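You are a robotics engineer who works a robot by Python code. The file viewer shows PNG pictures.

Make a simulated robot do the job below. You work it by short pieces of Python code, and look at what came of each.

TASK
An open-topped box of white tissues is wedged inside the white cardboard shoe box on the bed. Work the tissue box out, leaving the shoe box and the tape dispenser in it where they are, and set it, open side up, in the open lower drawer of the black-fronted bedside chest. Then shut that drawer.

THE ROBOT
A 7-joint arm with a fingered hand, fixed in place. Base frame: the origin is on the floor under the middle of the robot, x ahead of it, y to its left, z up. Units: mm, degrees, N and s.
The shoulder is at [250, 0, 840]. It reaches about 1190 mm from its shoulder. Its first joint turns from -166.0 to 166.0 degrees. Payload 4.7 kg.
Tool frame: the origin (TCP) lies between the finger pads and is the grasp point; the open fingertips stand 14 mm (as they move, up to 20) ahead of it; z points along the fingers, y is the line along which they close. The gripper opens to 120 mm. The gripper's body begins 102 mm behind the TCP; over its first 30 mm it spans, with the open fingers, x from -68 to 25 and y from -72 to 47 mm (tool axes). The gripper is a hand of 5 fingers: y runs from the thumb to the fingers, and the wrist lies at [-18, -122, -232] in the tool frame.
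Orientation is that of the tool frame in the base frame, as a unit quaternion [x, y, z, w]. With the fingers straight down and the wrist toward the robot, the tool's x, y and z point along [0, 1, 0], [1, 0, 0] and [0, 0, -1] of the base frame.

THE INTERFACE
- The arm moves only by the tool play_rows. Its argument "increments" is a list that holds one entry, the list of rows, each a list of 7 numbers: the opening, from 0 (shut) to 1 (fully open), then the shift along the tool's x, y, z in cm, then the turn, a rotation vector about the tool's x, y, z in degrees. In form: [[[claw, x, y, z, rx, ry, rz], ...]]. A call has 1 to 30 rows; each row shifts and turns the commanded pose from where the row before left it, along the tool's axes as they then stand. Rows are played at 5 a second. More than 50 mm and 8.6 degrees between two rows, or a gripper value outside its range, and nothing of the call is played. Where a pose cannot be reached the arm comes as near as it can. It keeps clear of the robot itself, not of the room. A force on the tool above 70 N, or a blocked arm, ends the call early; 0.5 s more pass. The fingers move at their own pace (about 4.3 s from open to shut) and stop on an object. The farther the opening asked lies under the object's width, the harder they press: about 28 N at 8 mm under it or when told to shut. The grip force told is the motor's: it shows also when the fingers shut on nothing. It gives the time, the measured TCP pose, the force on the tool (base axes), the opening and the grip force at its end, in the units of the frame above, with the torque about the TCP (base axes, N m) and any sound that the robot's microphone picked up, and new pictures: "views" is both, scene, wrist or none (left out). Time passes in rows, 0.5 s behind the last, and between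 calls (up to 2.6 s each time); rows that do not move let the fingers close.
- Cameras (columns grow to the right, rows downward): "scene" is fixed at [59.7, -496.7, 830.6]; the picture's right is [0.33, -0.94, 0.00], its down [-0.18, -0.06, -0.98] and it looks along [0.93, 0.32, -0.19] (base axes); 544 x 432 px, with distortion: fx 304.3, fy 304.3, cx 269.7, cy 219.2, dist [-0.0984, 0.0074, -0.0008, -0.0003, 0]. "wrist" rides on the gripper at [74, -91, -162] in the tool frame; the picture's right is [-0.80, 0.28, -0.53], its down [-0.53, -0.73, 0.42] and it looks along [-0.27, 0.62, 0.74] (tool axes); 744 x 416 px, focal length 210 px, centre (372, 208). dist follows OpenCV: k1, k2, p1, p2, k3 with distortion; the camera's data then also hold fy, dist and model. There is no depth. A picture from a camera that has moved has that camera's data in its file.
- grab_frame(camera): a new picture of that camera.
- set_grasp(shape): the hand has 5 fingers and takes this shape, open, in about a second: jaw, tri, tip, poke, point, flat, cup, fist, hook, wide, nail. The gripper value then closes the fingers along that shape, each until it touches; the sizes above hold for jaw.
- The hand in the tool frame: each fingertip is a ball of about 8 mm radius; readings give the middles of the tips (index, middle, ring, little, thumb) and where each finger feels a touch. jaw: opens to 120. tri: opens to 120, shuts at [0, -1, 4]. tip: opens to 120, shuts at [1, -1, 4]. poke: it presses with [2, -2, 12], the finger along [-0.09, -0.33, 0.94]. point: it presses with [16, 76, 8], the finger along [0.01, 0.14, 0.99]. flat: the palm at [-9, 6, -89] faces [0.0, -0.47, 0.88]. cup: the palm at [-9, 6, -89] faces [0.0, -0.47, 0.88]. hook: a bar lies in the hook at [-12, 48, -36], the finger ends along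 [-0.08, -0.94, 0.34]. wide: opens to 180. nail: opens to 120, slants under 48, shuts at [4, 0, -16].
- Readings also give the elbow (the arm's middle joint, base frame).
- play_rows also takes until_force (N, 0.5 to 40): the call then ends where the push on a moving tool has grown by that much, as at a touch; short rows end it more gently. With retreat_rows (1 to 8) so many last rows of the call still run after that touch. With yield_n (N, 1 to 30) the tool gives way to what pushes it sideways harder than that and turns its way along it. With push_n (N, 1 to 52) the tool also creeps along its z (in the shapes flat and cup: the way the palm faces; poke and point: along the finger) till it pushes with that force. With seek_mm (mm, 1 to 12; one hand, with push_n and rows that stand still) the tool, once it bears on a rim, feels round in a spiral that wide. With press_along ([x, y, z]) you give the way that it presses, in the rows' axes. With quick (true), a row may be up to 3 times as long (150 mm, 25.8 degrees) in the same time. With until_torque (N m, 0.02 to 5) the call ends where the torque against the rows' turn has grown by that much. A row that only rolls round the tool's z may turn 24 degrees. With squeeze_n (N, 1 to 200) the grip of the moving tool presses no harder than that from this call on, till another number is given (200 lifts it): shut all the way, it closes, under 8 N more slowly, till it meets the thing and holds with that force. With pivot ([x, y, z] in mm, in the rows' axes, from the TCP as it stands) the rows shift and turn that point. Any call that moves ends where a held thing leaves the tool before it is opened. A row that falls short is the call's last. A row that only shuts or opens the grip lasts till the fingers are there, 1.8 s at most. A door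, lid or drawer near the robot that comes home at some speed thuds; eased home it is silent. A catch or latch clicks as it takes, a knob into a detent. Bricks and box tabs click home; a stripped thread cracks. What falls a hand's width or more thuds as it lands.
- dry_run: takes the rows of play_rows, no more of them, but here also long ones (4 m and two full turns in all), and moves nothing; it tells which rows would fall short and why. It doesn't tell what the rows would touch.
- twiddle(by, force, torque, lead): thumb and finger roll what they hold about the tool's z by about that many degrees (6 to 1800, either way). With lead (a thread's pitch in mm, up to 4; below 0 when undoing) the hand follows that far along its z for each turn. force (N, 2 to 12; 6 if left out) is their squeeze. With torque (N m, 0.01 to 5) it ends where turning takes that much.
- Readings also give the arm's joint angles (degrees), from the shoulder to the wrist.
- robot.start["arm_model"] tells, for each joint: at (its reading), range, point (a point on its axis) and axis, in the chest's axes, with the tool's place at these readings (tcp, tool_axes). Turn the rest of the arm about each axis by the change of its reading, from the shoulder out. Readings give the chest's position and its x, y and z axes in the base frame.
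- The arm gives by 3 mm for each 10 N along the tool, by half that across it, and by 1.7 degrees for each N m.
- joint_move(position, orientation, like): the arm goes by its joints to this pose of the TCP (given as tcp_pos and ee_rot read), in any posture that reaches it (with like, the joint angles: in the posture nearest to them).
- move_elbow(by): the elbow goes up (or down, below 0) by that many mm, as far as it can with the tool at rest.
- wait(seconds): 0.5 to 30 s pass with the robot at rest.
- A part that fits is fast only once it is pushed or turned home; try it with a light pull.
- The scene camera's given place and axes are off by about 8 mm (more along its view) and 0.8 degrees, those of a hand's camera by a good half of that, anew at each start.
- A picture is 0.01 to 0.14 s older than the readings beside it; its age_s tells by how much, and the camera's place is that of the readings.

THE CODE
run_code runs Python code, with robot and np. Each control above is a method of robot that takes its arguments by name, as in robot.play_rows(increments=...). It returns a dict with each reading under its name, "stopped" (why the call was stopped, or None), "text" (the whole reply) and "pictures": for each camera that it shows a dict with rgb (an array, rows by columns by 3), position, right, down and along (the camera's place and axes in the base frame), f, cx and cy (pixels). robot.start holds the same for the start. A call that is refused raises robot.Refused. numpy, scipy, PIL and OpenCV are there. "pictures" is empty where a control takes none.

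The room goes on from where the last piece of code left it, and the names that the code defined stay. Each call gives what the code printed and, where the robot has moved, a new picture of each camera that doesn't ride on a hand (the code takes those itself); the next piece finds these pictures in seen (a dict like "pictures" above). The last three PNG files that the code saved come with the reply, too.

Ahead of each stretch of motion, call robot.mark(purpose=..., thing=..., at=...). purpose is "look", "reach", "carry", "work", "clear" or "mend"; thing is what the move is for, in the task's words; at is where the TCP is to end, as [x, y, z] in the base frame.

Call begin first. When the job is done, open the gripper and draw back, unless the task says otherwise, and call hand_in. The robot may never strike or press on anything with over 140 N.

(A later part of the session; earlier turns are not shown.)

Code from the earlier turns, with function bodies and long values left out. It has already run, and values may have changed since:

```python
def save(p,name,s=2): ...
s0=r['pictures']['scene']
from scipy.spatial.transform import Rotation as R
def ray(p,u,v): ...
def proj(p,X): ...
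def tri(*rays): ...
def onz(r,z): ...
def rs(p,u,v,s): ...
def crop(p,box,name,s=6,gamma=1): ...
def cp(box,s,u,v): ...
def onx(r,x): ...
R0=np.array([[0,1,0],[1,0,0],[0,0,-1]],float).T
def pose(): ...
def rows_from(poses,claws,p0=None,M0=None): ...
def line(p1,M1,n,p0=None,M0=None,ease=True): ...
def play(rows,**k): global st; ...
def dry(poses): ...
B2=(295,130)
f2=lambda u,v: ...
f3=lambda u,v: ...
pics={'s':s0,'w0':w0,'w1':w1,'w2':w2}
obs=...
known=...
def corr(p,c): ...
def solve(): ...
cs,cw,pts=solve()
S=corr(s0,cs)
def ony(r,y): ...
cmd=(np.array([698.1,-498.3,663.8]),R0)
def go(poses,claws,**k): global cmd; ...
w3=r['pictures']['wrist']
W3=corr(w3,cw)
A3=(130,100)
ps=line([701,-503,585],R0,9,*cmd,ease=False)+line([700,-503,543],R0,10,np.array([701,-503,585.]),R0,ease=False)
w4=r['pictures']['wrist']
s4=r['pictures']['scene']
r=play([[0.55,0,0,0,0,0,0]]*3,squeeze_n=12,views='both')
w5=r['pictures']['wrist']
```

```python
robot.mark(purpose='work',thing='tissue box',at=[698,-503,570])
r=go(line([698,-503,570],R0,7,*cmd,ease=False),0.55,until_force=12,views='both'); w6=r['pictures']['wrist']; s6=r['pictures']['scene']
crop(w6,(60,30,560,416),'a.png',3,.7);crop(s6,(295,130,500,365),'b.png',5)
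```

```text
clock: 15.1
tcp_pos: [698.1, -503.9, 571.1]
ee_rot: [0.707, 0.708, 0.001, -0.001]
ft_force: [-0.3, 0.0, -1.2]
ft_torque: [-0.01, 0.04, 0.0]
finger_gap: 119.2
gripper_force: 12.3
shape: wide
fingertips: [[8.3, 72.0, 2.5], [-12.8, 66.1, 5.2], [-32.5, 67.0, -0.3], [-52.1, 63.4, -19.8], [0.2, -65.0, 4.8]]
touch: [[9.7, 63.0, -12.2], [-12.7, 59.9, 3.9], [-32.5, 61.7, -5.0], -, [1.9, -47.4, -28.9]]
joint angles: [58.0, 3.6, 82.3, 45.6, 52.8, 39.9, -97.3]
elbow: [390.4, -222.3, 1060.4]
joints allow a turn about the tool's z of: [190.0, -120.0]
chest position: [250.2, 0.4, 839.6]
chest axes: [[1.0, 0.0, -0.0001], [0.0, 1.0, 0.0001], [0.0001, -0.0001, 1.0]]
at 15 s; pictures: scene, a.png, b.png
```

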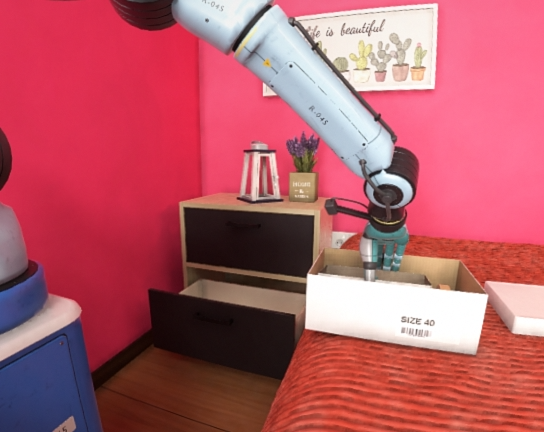

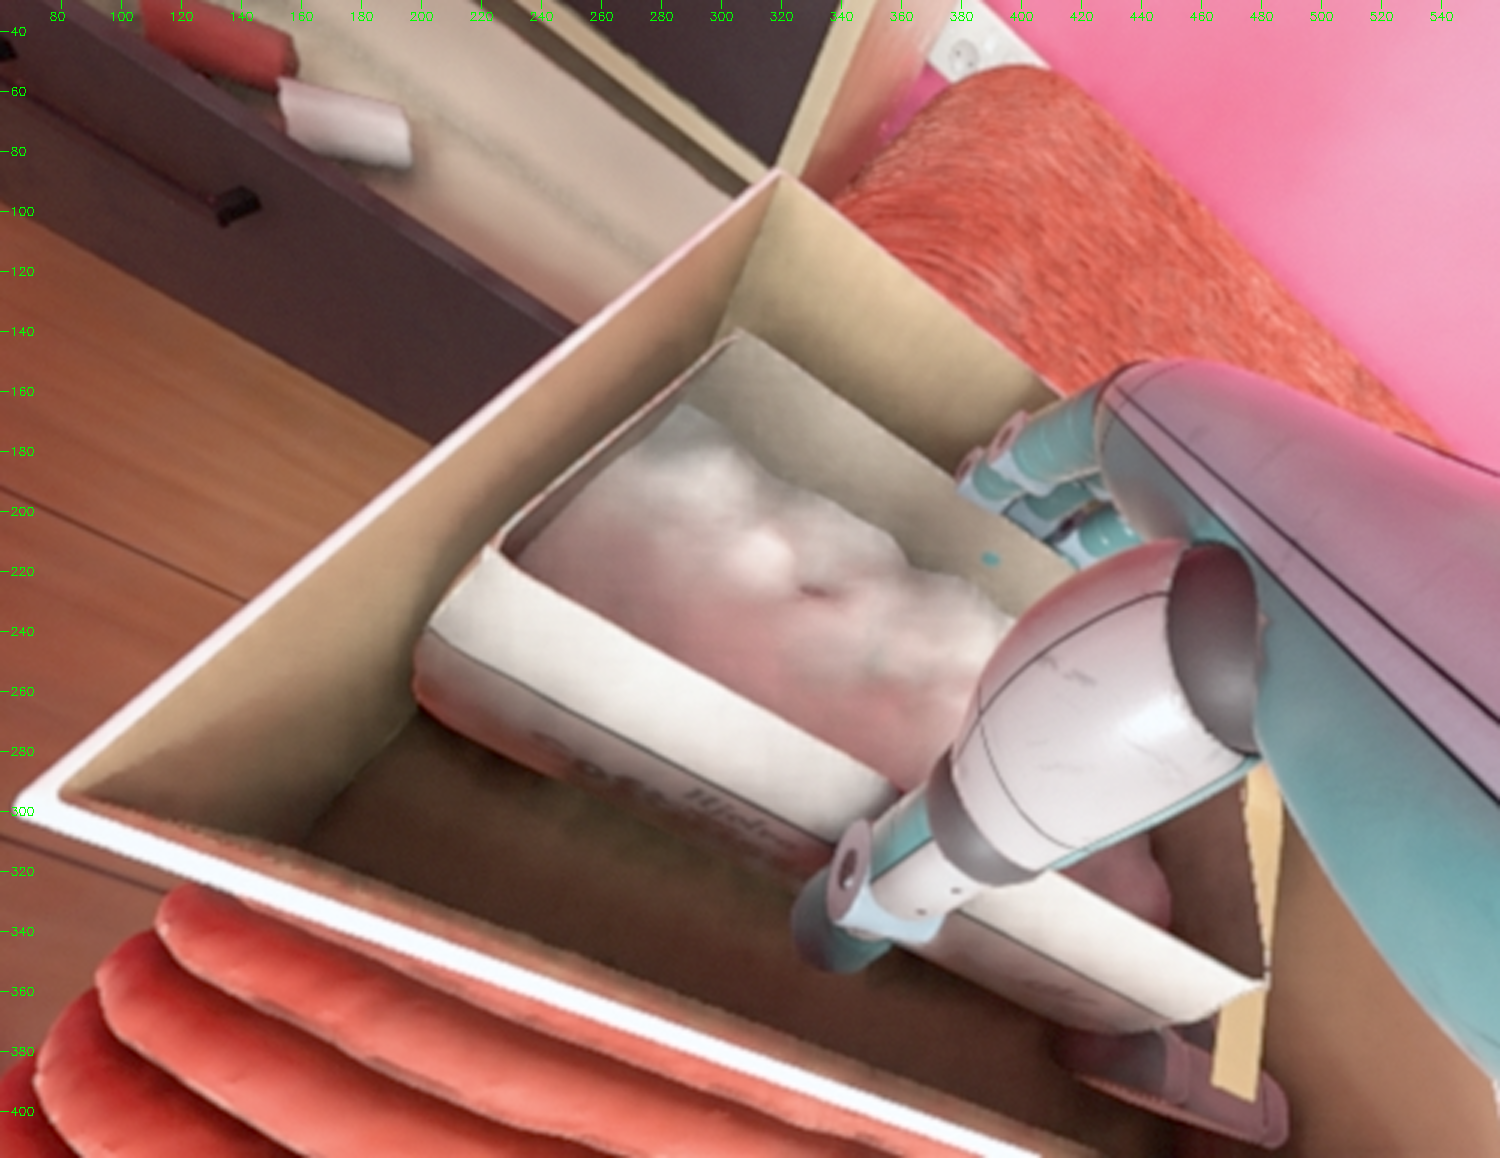

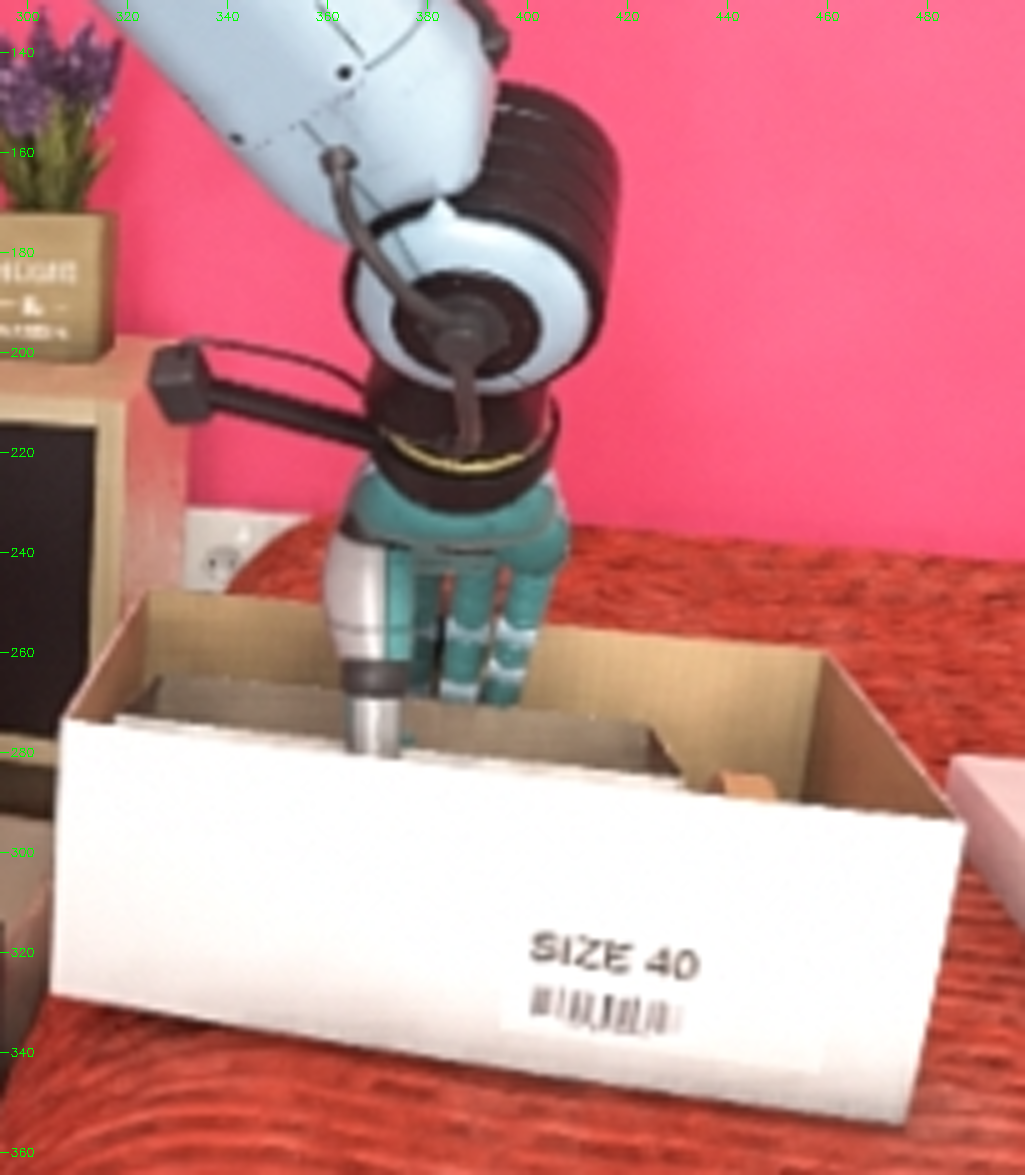

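```python
r=robot.wait(seconds=1.0); st=r; print(r['text'])
w7=robot.grab_frame(camera='wrist')['pictures']['wrist']; s7=robot.grab_frame(camera='scene')['pictures']['scene']
A4=(60,30);W6=corr(w6,cw)
for n,a,b in [('FL',(738,329),(158,677)),('NL',(487,546),(115,718)),('NR',(1268,985),(684,781))]:
    print(n,tri(ray(W6,*cp(A4,3,*a)),ray(S,*cp(B2,5,*b))))
crop(w7,(60,30,560,416),'a.png',3,.7)
```

```text
clock: 16.1
tcp_pos: [698.3, -503.9, 571.2]
ee_rot: [0.707, 0.708, 0.0, 0.0]
ft_force: [0.2, -0.4, -2.1]
mean force: [-0.16, 0.23, -1.67]
ft_torque: [0.02, 0.0, -0.01]
finger_gap: 119.2
gripper_force: 12.2
shape: wide
fingertips: [[7.0, 71.2, 2.3], [-13.6, 65.9, 5.5], [-33.3, 66.3, 1.3], [-51.1, 64.6, -19.6], [0.2, -65.0, 4.8]]
touch: [[7.5, 63.2, -12.1], [-13.2, 60.1, 4.5], [-33.0, 59.6, -4.6], -, [2.3, -46.8, -28.4]]
joint angles: [58.0, 3.6, 82.3, 45.6, 52.8, 39.8, -97.2]
elbow: [390.4, -222.3, 1060.4]
chest position: [250.2, 0.4, 839.6]
chest axes: [[1.0, 0.0, -0.0001], [0.0, 1.0, 0.0001], [0.0001, -0.0001, 1.0]]
FL (array([ 765.8, -399.8,  579.3]), [0.7, 0.7])
NL (array([ 660. , -397.1,  597.1]), [0.2, 0.2])
NR (array([ 652.9, -614.8,  600.9]), [1.1, 1.1])
at 16 s; pictures: scene, a.png
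```

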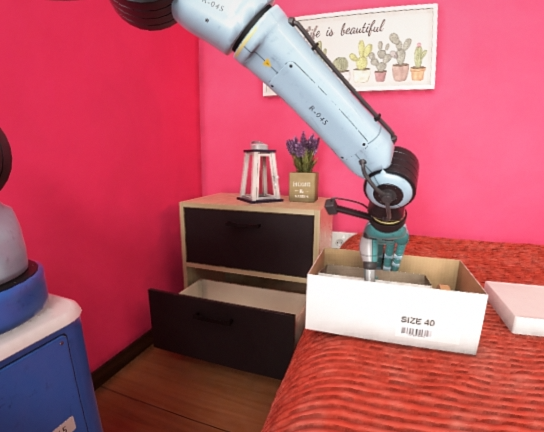

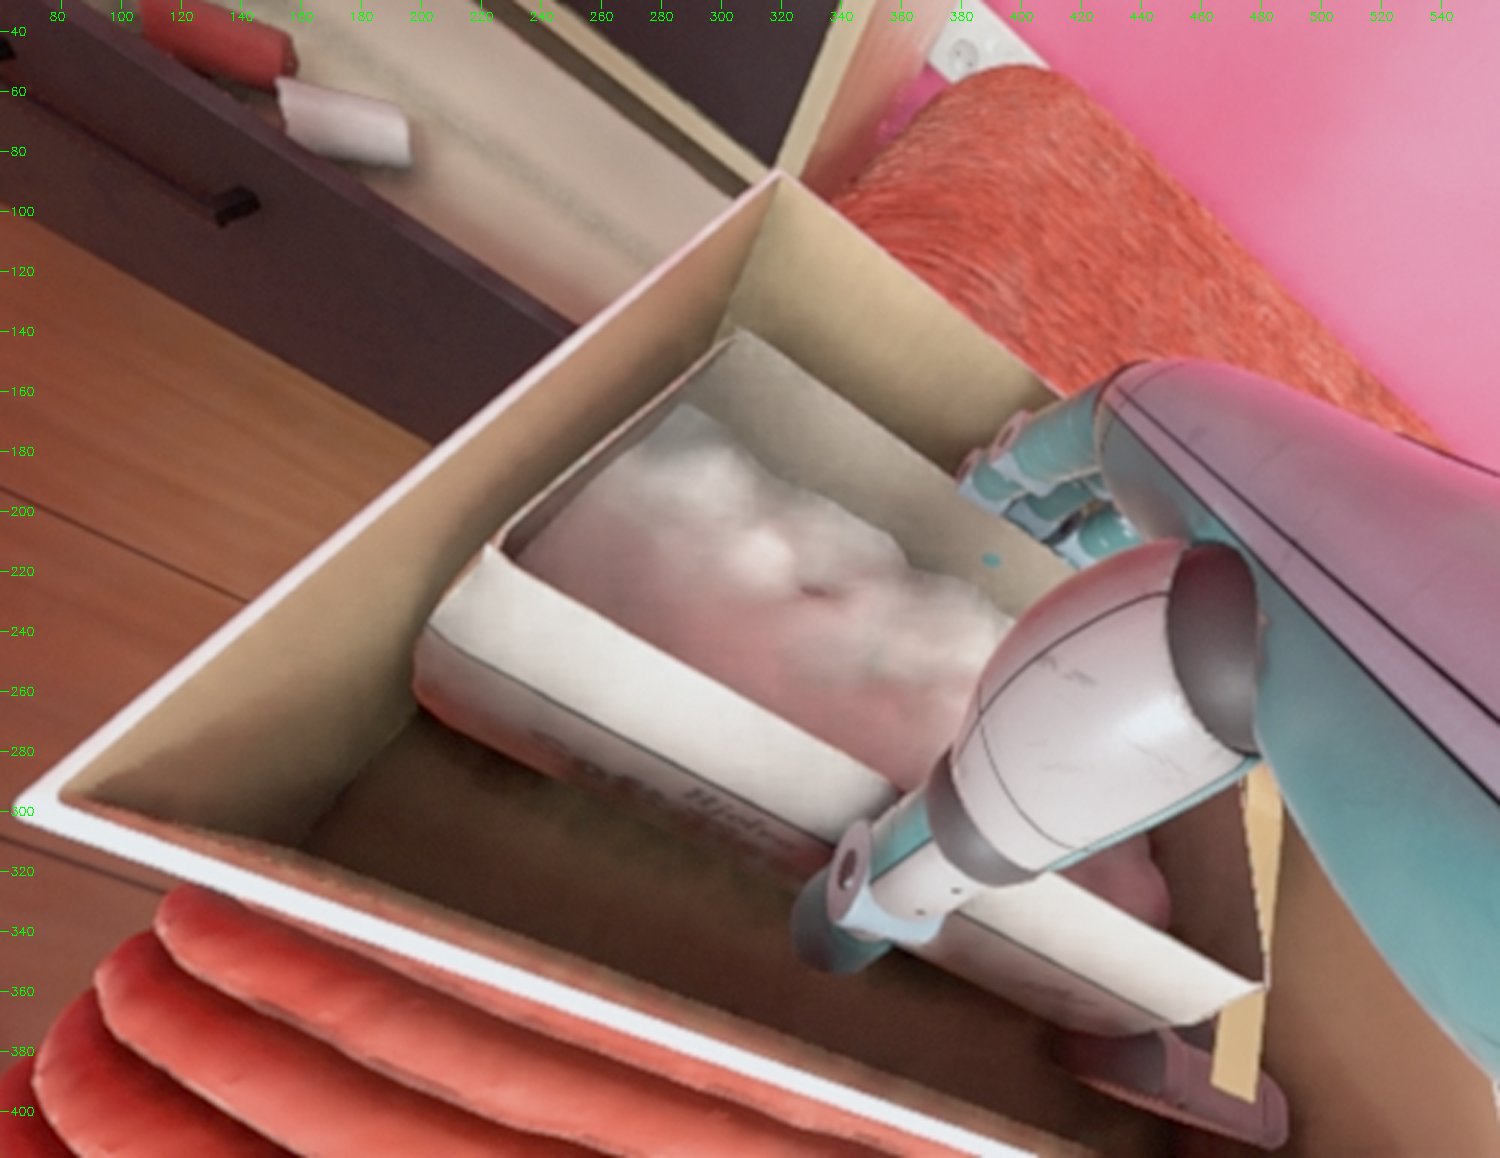

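```python
robot.mark(purpose='work',thing='tissue box',at=[696,-503,595])
r=go(line([696,-503,595],R0,7,*cmd,ease=False),0.55,until_force=8,views='both'); w8=r['pictures']['wrist']; s8=r['pictures']['scene']
crop(w8,(60,30,560,416),'a.png',3,.7);crop(s8,(295,130,500,365),'b.png',5)
```

```text
clock: 18.1
tcp_pos: [697.0, -502.1, 596.5]
ee_rot: [0.707, 0.708, 0.0, 0.0]
ft_force: [0.1, 0.8, -0.7]
ft_torque: [0.03, 0.0, 0.01]
finger_gap: 118.2
gripper_force: 11.8
shape: wide
fingertips: [[7.0, 71.2, 2.3], [-13.4, 67.4, 5.6], [-33.3, 66.3, 1.3], [-51.8, 69.0, -22.5], [0.7, -66.6, 3.8]]
touch: [[8.2, 62.3, -11.8], [-13.0, 58.9, 3.7], [-32.7, 59.8, -4.9], -, [2.0, -48.0, -27.9]]
joint angles: [58.1, 1.0, 82.4, 46.0, 50.8, 41.3, -94.8]
elbow: [381.9, -212.0, 1067.1]
joints allow a turn about the tool's z of: [190.0, -120.0]
chest position: [250.2, 0.4, 839.6]
chest axes: [[1.0, 0.0, -0.0001], [0.0, 1.0, 0.0001], [0.0001, -0.0001, 1.0]]
at 18 s; pictures: scene, a.png, b.png
```

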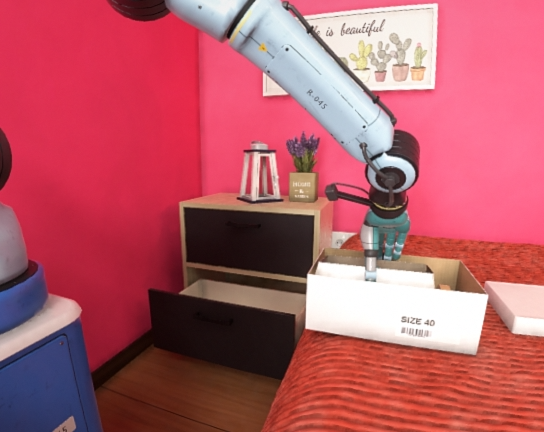

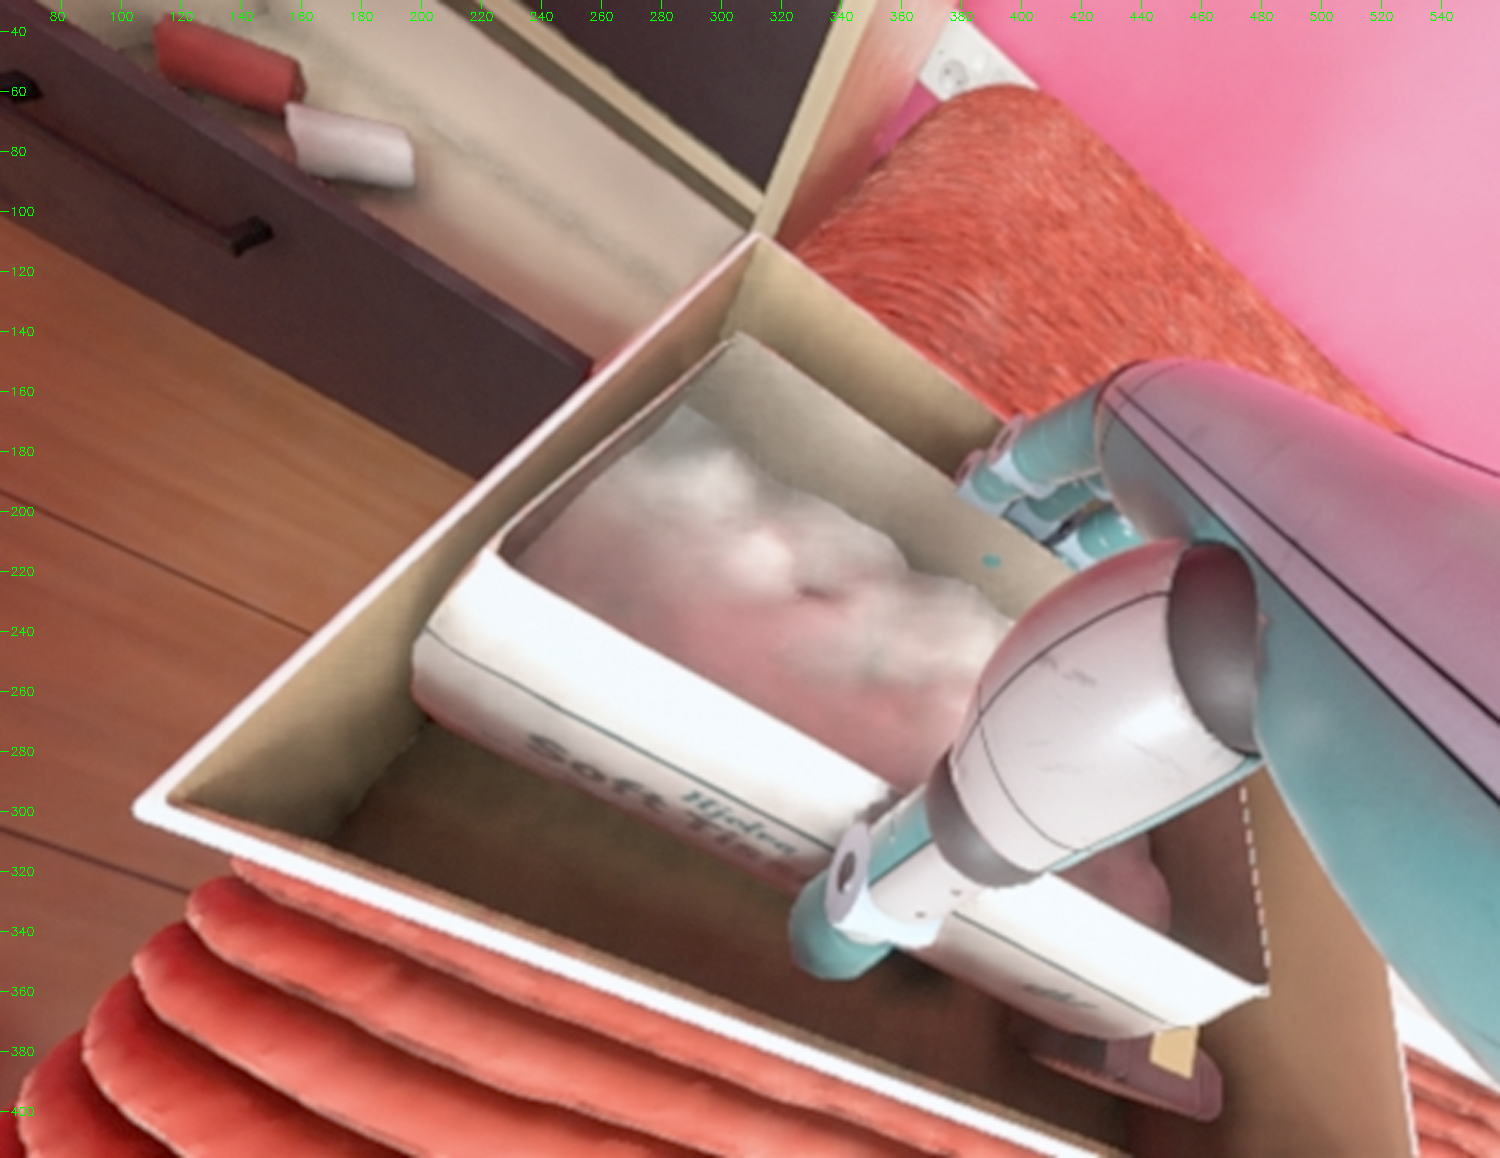

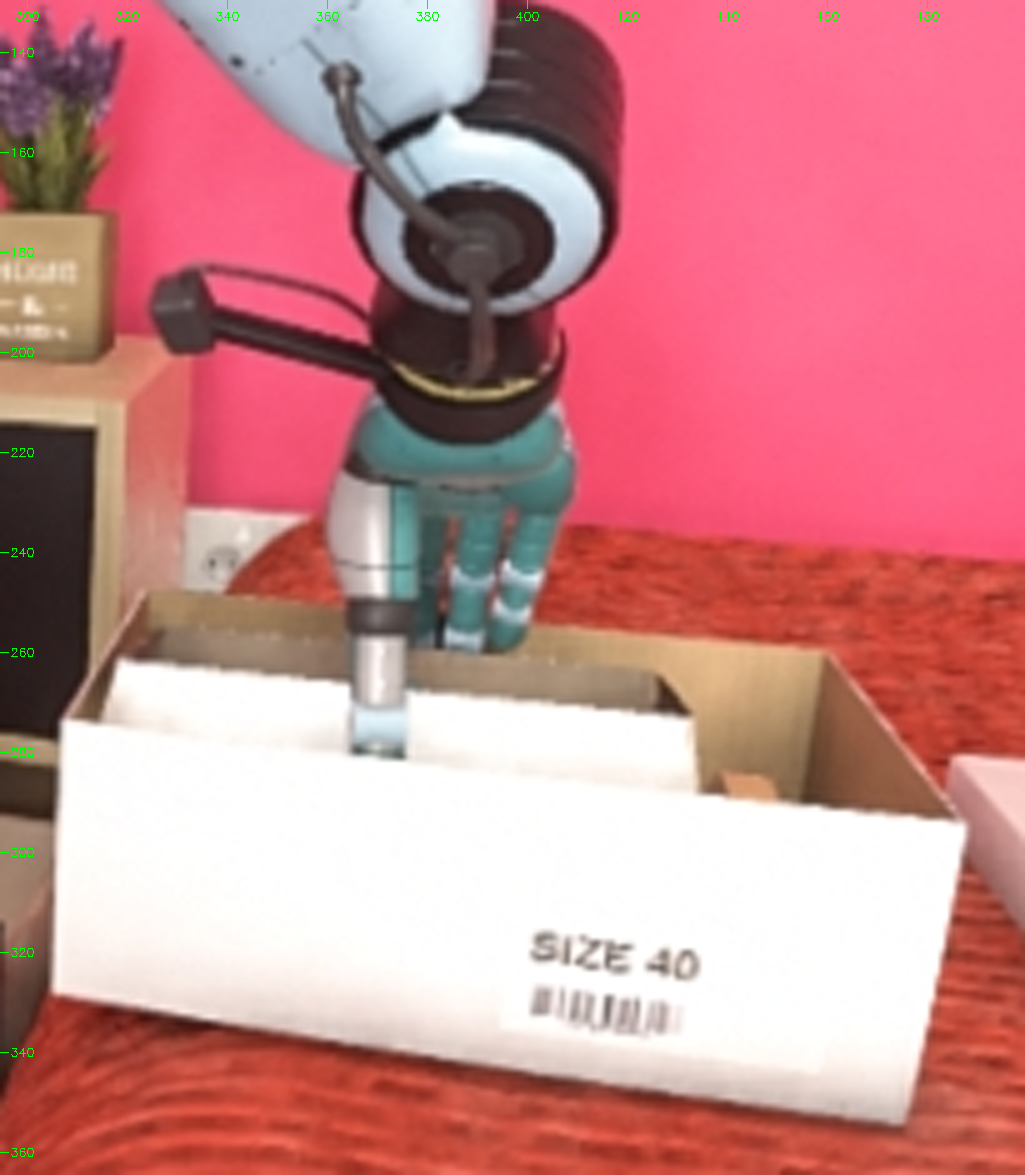

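```python
robot.mark(purpose='work',thing='tissue box',at=[696,-505,715])
r=go(line([696,-505,715],R0,14,*cmd),0.55,views='both'); w9=r['pictures']['wrist']; s9=r['pictures']['scene']
crop(w9,(60,30,560,416),'a.png',3,.7);crop(s9,(295,130,500,365),'b.png',5)
```

```text
clock: 21.2
tcp_pos: [697.5, -504.7, 714.9]
ee_rot: [0.707, 0.708, 0.0, 0.0]
ft_force: [-0.3, -0.2, -0.9]
ft_torque: [0.0, -0.04, 0.02]
finger_gap: 118.1
gripper_force: 12.2
shape: wide
fingertips: [[7.0, 71.2, 2.3], [-13.4, 67.4, 5.6], [-33.3, 66.3, 1.3], [-51.3, 69.4, -22.6], [0.5, -66.1, 4.5]]
touch: [[7.9, 62.3, -9.7], [-13.0, 58.8, 3.7], [-33.1, 60.5, -4.7], -, [2.0, -48.6, -28.1]]
joint angles: [58.2, -5.7, 75.2, 50.7, 43.9, 47.5, -85.2]
elbow: [364.1, -185.2, 1127.6]
joints allow a turn about the tool's z of: [40.0, -120.0]
chest position: [250.2, 0.4, 839.6]
chest axes: [[1.0, 0.0, -0.0001], [0.0, 1.0, 0.0001], [0.0001, -0.0001, 1.0]]
at 21 s; pictures: scene, a.png, b.png
```

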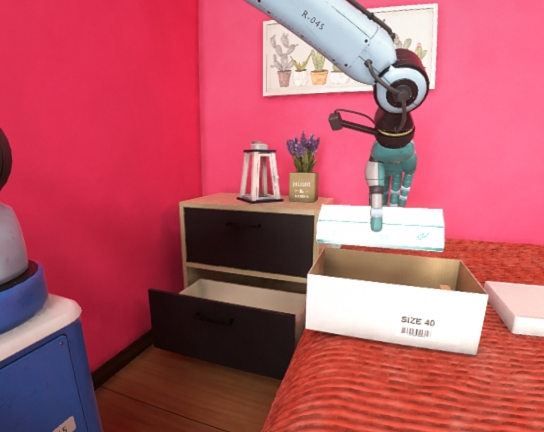

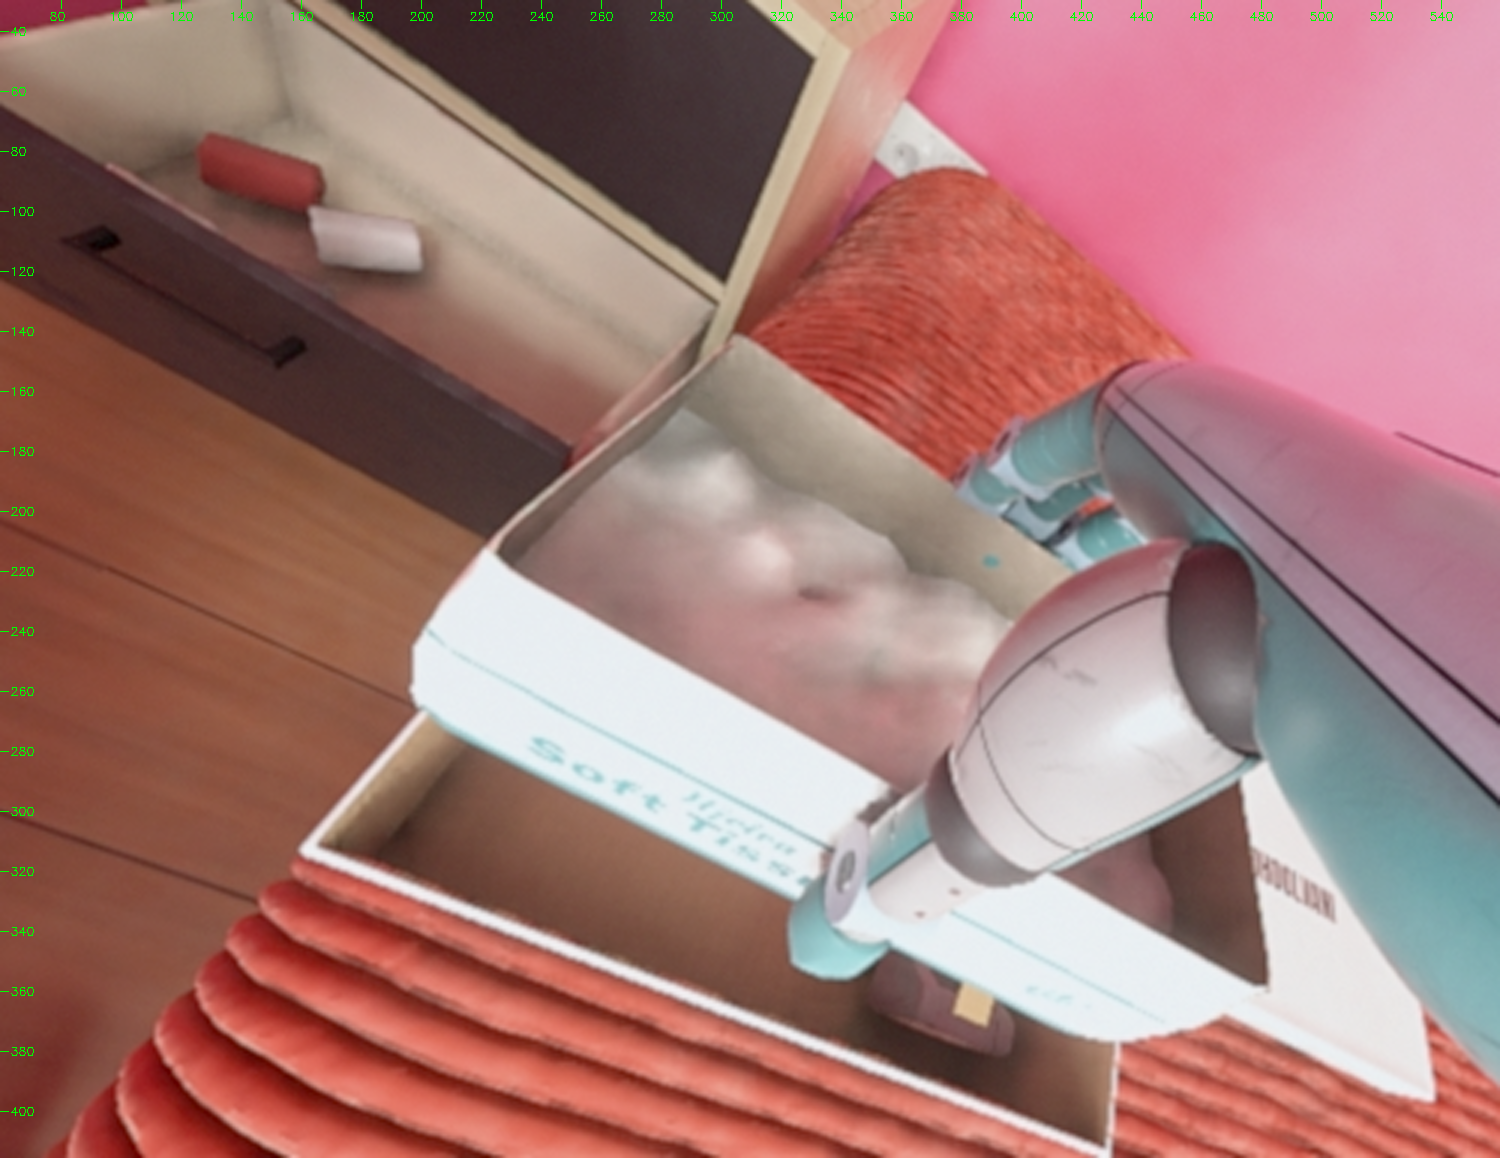

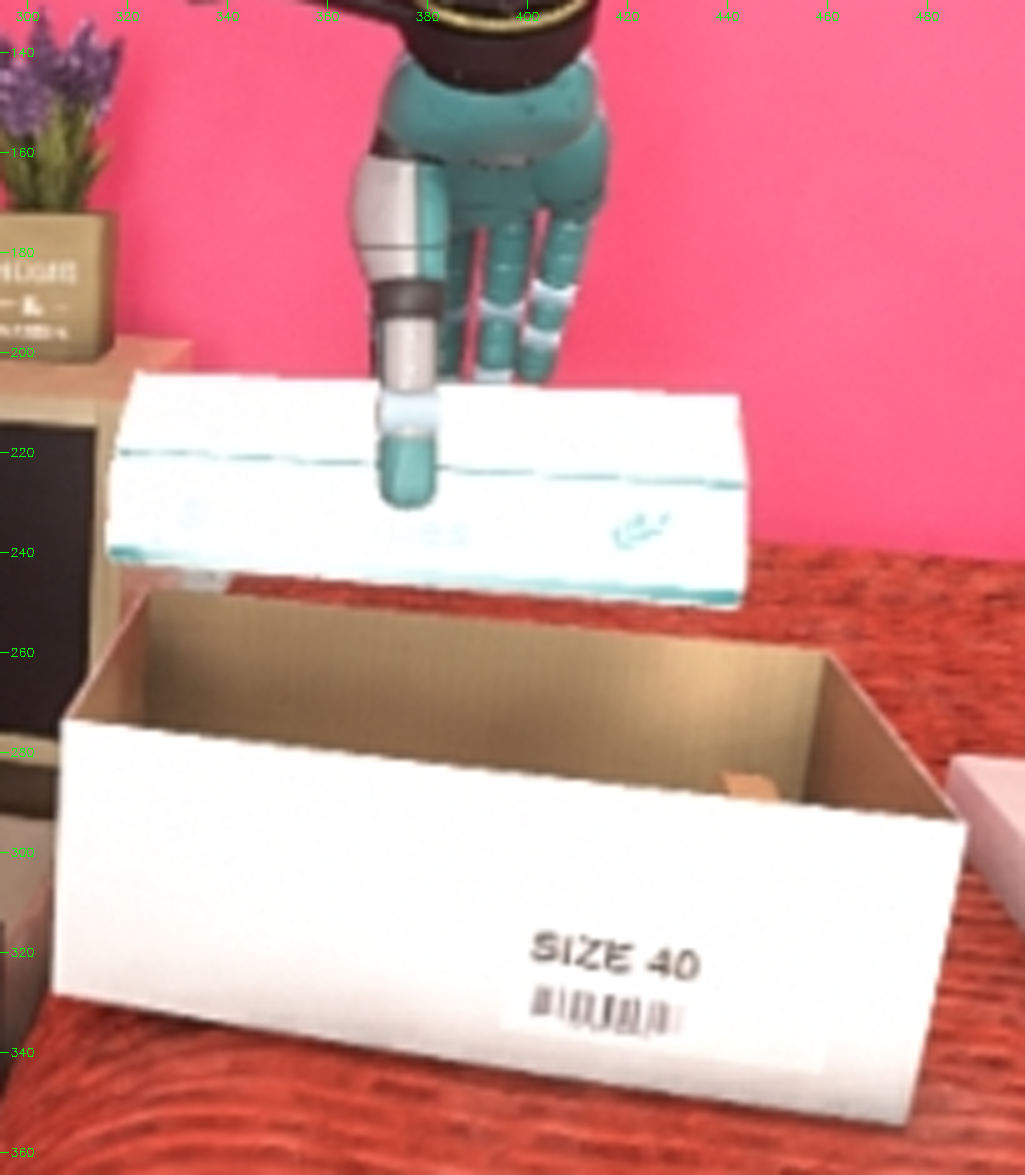

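```python
def curve(ctrl,n,M0=R0,M1=R0):
    C=np.array(ctrl,float); t=np.linspace(0,1,400)
    from scipy.special import comb
    k=len(C)-1; P=sum(comb(k,i)*((1-t)**(k-i)*t**i)[:,None]*C[i] for i in range(k+1))
    L=np.r_[0,np.cumsum(np.linalg.norm(np.diff(P,axis=0),axis=1))]
    rv=R.from_matrix(M0.T@M1).as_rotvec(); out=[]
    for i in range(1,n+1):
        u=i/n; s=u*u*(3-2*u)
        out.append((np.array([np.interp(s*L[-1],L,P[:,j]) for j in range(3)]),M0@R.from_rotvec(rv*s).as_matrix()))
    return out
ps=curve([cmd[0],[880,-290,730],[1015,-135,725],[1015,-135,500]],26)
print(np.array([p for p,_ in ps]).round())
d=robot.dry_run(increments=[rows_from(ps,0.55,*cmd)]); print(d['text'])
if 'every row is in reach' in d['text']:
    robot.mark(purpose='carry',thing='tissue box',at=[1015,-135,500])
    r=go(ps,0.55,views='both'); w10=r['pictures']['wrist']; s10=r['pictures']['scene']
    save(w10,'a.png');crop(s10,(120,100,380,390),'b.png',4,.8)
```

```text
[[ 698. -503.  715.]
 [ 703. -497.  716.]
 [ 711. -488.  716.]
 [ 721. -475.  717.]
 [ 735. -460.  718.]
 [ 750. -442.  719.]
 [ 767. -422.  719.]
 [ 786. -400.  720.]
 [ 807. -376.  720.]
 [ 828. -351.  719.]
 [ 850. -325.  717.]
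 [ 873. -299.  714.]
 [ 896. -273.  708.]
 [ 918. -247.  700.]
 [ 940. -222.  689.]
 [ 960. -199.  674.]
 [ 977. -179.  654.]
 [ 991. -163.  631.]
 [1001. -151.  606.]
 [1007. -144.  582.]
 [1011. -139.  559.]
 [1013. -137.  539.]
 [1015. -136.  523.]
 [1015. -135.  510.]
 [1015. -135.  503.]
 [1015. -135.  500.]]
every row is in reach
fingertips at the last pose, as now bent (base frame): [[1086.0, -127.0, 500.0], [1081.0, -147.0, 497.0], [1081.0, -167.0, 501.0], [1084.0, -185.0, 525.0], [949.0, -133.0, 498.0]]
clock: 26.9
tcp_pos: [1015.6, -133.8, 501.9]
ee_rot: [0.707, 0.708, 0.001, -0.001]
ft_force: [0.2, -0.3, -2.1]
ft_torque: [0.01, -0.01, -0.03]
finger_gap: 115.4
gripper_force: 12.1
shape: wide
fingertips: [[7.9, 70.1, 2.8], [-13.2, 64.6, 4.7], [-33.6, 65.1, 1.1], [-51.3, 69.4, -22.6], [1.0, -63.9, 4.0]]
touch: [[8.8, 62.2, -9.7], [-12.0, 57.5, 3.6], [-32.6, 59.0, -4.7], -, [0.9, -55.9, 0.3]]
joint angles: [13.4, 19.7, 75.3, 39.2, 40.8, 12.4, -50.8]
elbow: [564.1, -73.3, 1005.3]
joints allow a turn about the tool's z of: [10.0, -160.0]
chest position: [250.3, 0.5, 839.6]
chest axes: [[1.0, 0.0, -0.0002], [0.0, 1.0, 0.0], [0.0002, 0.0, 1.0]]
at 27 s; pictures: scene, a.png, b.png
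```

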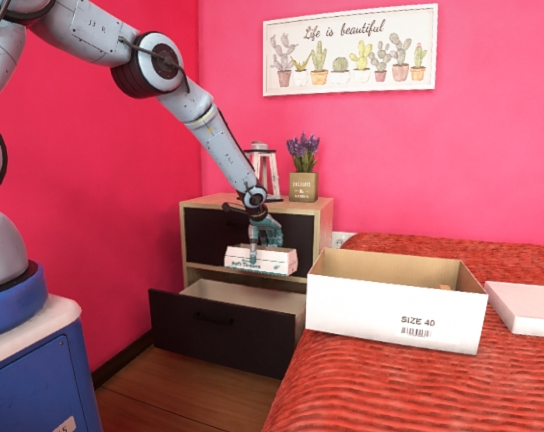

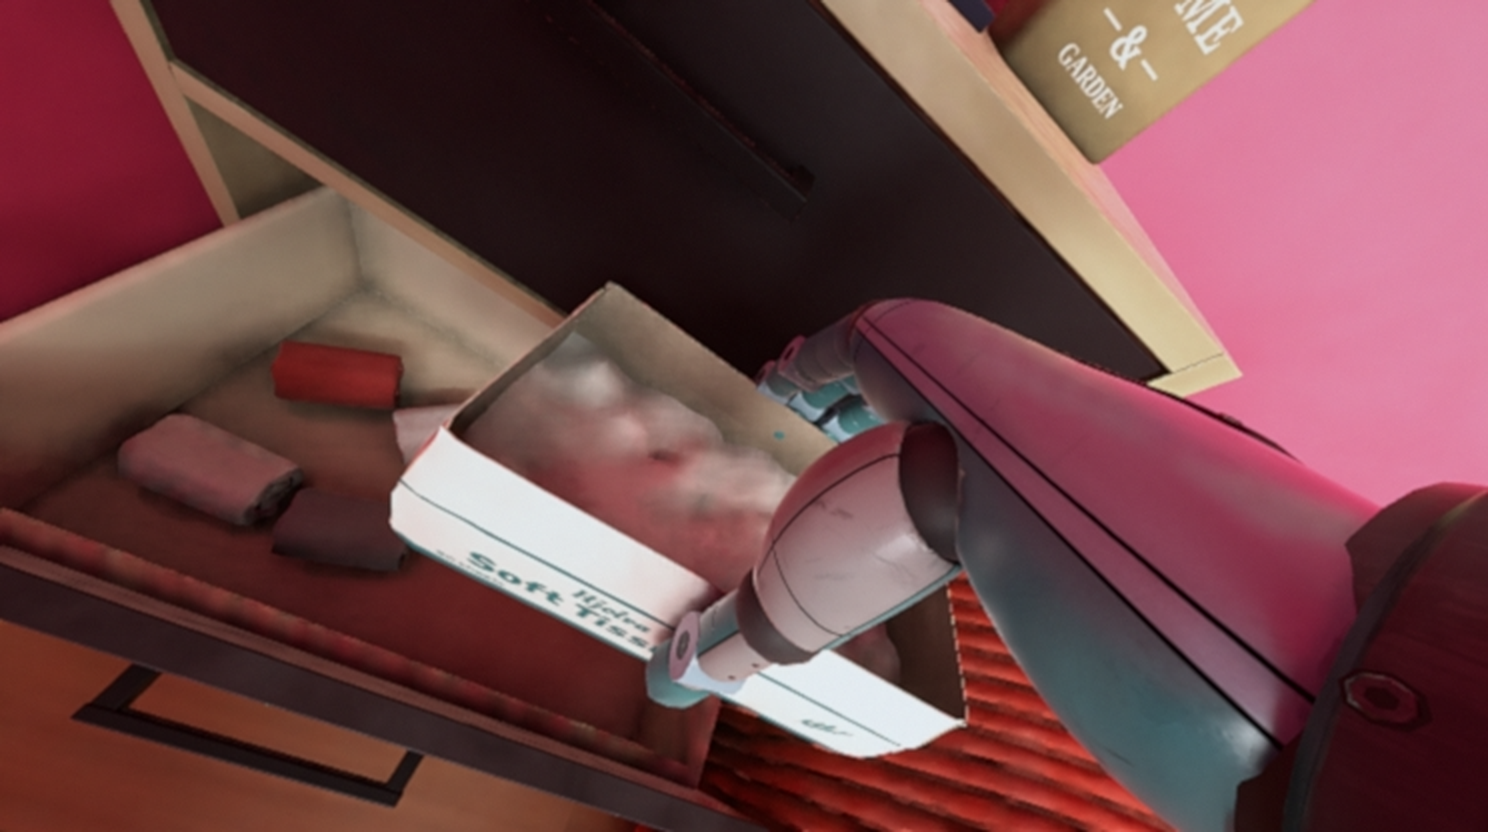

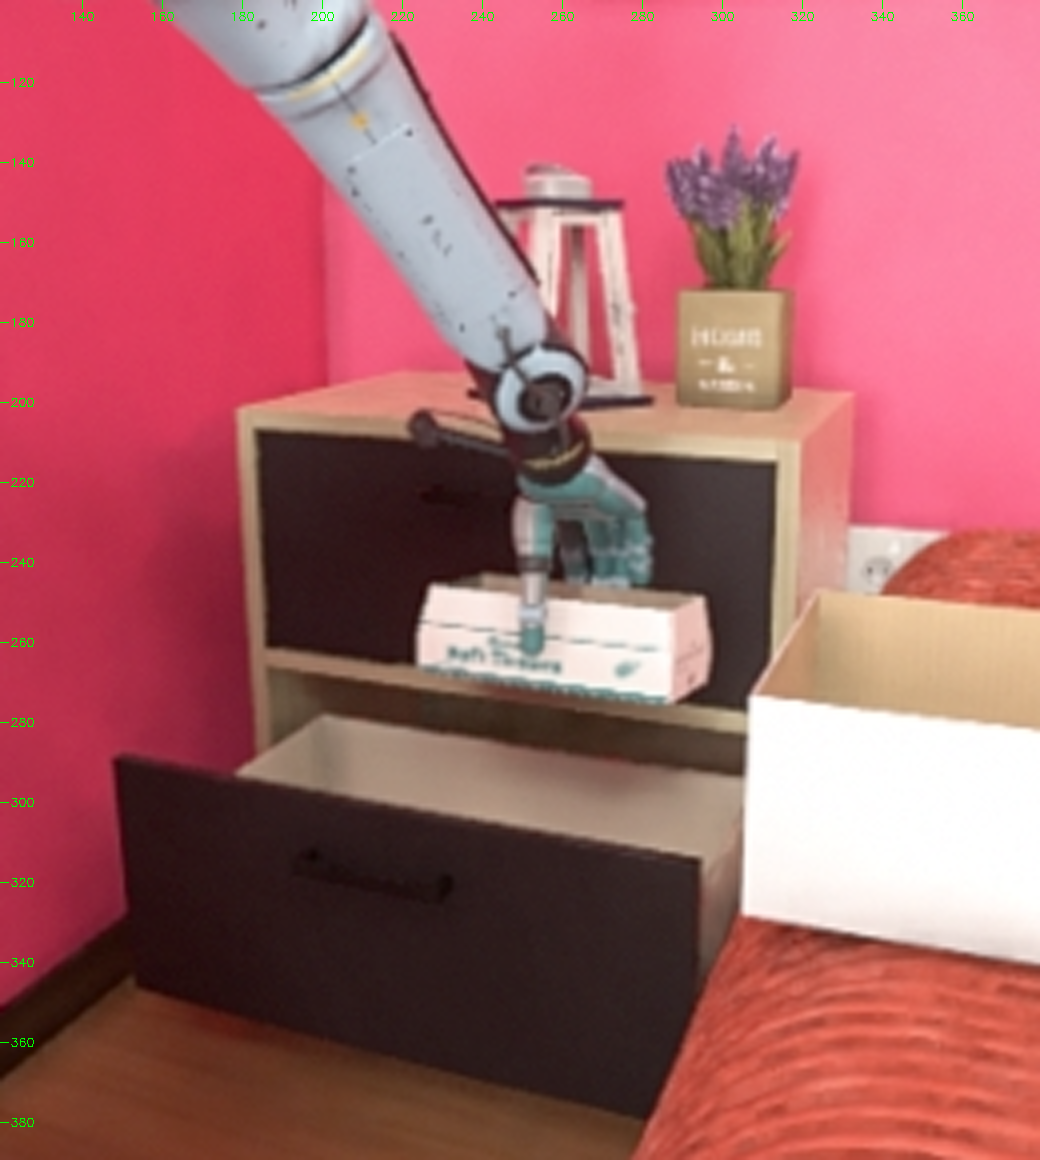

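```python
pics['w10']=w10
obs['upBL']['w10']=f2(176,58); obs['upTR']['w10']=f2(1168,372); obs['pot']['w10']=f2(1094,165)
obs['hL']['w10']=f2(148,668); obs['hR']['w10']=f2(414,755)
obs['inBLfloor']={'w0':cp((160,90),6,605,285),'w1':f2(409,202),'w2':f2(311,116),'w10':f2(361,287)}
P10=np.array(st['tcp_pos']);t10=np.array(st['fingertips'])
known.append(('s',P10+R0@t10[4],cp((120,100),4,531,644),.5))
cs,cw,pts=solve(); S=corr(s0,cs);W10=corr(w10,cw)
zf=pts['inBLfloor'][2]; zr=pts['inBL'][2]
for n,(u,v),z in [('side top L',(0,323),zr),('front inner top L',(10,508),zr),('front inner top R',(690,765),zr),('right wall outer',(722,700),zr),('right wall outer',(698,787),zr),('floor FR',(635,735),zf),('panel top in',(0,546),358),('panel top in',(760,828),358),('panel top out',(0,618),358),('dark roll',(408,560),zf+25),('handle',(395,805),307),('handle',(73,716),307)]:
    print(n,onz(rs(W10,u,v,2),z))
for n,a,b in [('FL',(610,283),(482,573)),('NL',(443,427),(430,584)),('NR',(965,723),(672,607)),('NLb',(405,541),(418,671)),('NRb',(835,750),(668,703))]:
    X,e=tri(rs(W10,*a,2),ray(S,*cp((120,100),4,*b)));print(n,X,e,X-P10)
crop(w10,(130,230,420,416),'a.png',5,.5)
```

```text
32.23986815780363 166 [ 4.47 -1.64  8.28 -0.58 -0.07 -0.01  5.29  0.32  4.66  0.11 -0.32 -0.29]
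shoeNL [ 603.3 -386.5  616.7]
shoeFL [ 793.9 -384.8  614.3]
shoeNLb [ 602.9 -385.6  499.2]
tFR [ 759.  -616.1  575.6]
tNR [ 655.2 -618.9  573.2]
tFL [ 758.  -399.5  577.3]
drTL [889.5 264.8 356.9]
drTRback [ 904.3 -288.1  356.7]
drBL [890.6 267.3 117.2]
drBR [ 895.  -290.   106.7]
inBL [1226.5  253.7  273.4]
upBL [1147.7  266.8  384. ]
upBR [1146.3 -289.8  386.1]
upTR [1148.6 -292.1  625.5]
pot [1336.2 -256.   647.5]
topBR [1517.9 -309.1  646.9]
white [1124.6   24.3  177.6]
hL [881.7  49.7 308.9]
hR [881.4 -79.  308.6]
inBLfloor [1204.7  240.2  142.5]
side top L [995.5 254.8 273.4]
front inner top L [918.3 165.5 273.4]
front inner top R [ 919.8 -266.5  273.4]
right wall outer [ 968.9 -278.6  273.4]
right wall outer [ 909.  -278.8  273.4]
floor FR [ 923.8 -263.   142.5]
panel top in [908.1 105.1 358. ]
panel top in [ 904.9 -283.7  358. ]
panel top out [888.4  83.4 358. ]
dark roll [981.   12.2 167.5]
handle [860.6 -84.7 307. ]
handle [859.2  57.2 307. ]
FL [1069.4  -33.   518.7] [0.9, 0.9] [ 53.8 100.8  16.8]
NL [972.5 -29.2 534.1] [1.4, 1.4] [-43.1 104.6  32.2]
NR [ 967.8 -244.4  535.7] [1.8, 1.8] [ -47.8 -110.6   33.8]
NLb [953.4 -26.4 460.9] [2.7, 2.7] [-62.2 107.4 -41. ]
NRb [ 949.9 -246.9  461.4] [1.8, 1.8] [ -65.7 -113.1  -40.5]
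at 27 s; pictures: a.png
```

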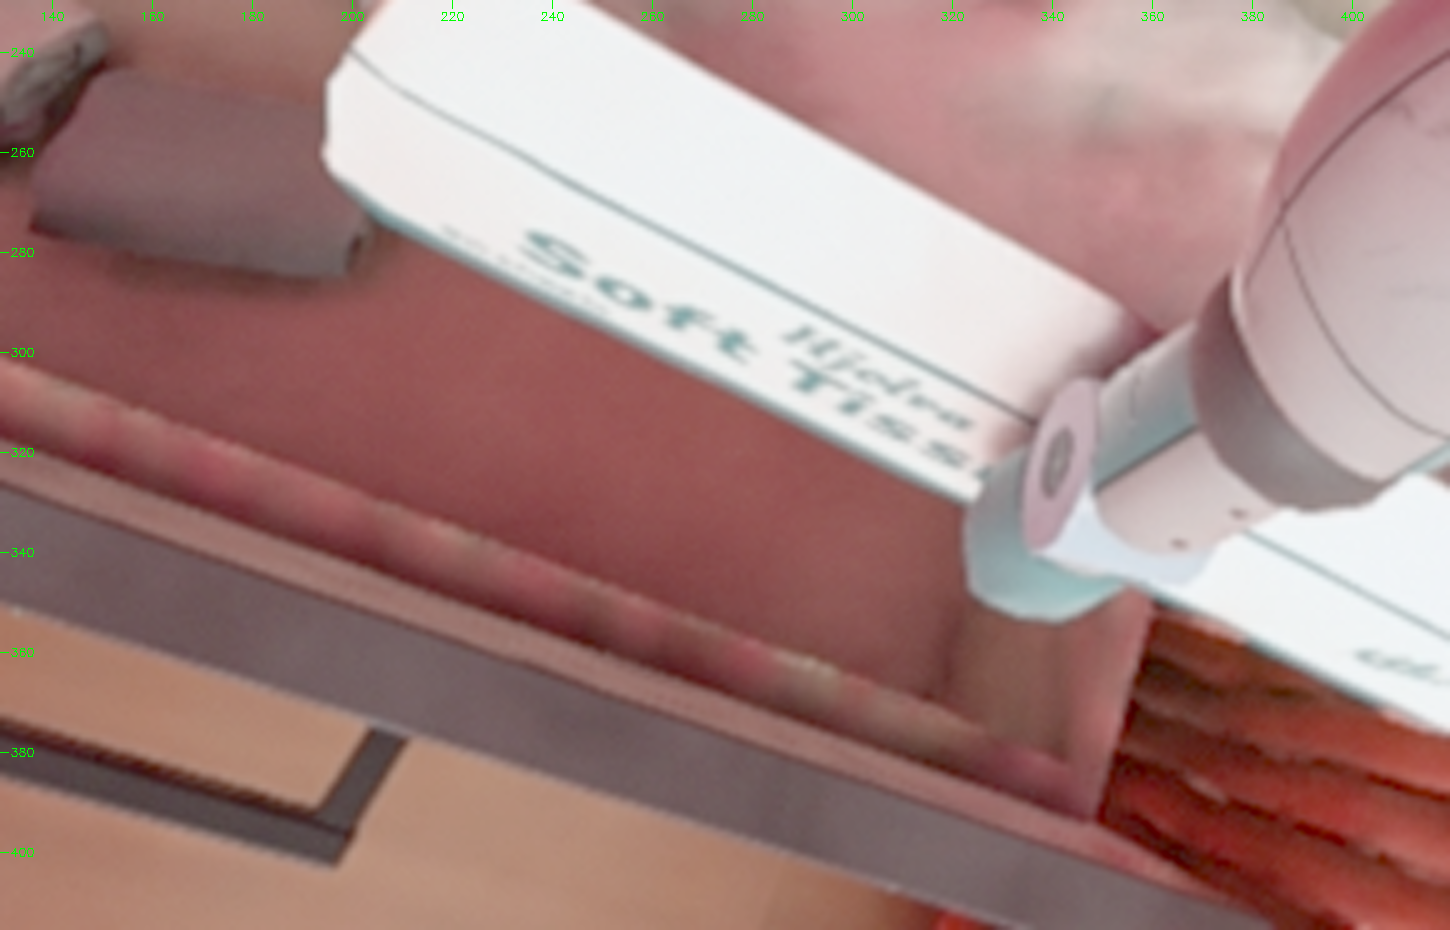

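```python
ps=curve([cmd[0],[1025,-122,400],[1035,-123,290],[1082,-123,230]],18)
d=robot.dry_run(increments=[rows_from(ps+[([1085,-123,170],R0)],0.55,*cmd)]); print(d['text'])
if 'every row is in reach' in d['text']:
    robot.mark(purpose='carry',thing='tissue box',at=[1085,-123,185])
    r=go(ps,0.55,views='both'); w11=r['pictures']['wrist']; s11=r['pictures']['scene']
    crop(w11,(0,0,744,416),'a.png',2,.6);crop(s11,(120,100,380,390),'b.png',4,.8)
```

```text
every row is in reach
fingertips at the last pose, as now bent (base frame): [[1155.0, -113.0, 169.0], [1150.0, -134.0, 167.0], [1150.0, -154.0, 171.0], [1154.0, -172.0, 195.0], [1021.0, -120.0, 168.0]]
clock: 31.0
tcp_pos: [1080.1, -121.6, 231.3]
ee_rot: [0.707, 0.708, 0.001, -0.001]
ft_force: [0.3, -0.5, -1.7]
ft_torque: [0.02, 0.02, -0.01]
finger_gap: 118.7
gripper_force: 12.4
shape: wide
fingertips: [[7.8, 70.9, 1.3], [-13.2, 64.6, 4.7], [-32.8, 66.3, 0.7], [-51.3, 69.4, -22.6], [-0.6, -64.9, 3.7]]
touch: [[8.4, 62.0, -9.8], [-13.1, 58.1, 4.2], [-34.0, 60.3, -5.3], -, [1.8, -48.6, -28.0]]
joint angles: [11.1, 67.8, 57.5, 12.5, 50.5, 8.8, -59.0]
elbow: [642.6, -79.0, 755.6]
joints allow a turn about the tool's z of: [100.0, -70.0]
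chest position: [250.3, 0.5, 839.6]
chest axes: [[1.0, 0.0, -0.0002], [0.0, 1.0, 0.0], [0.0002, 0.0, 1.0]]
at 31 s; pictures: scene, a.png, b.png
```

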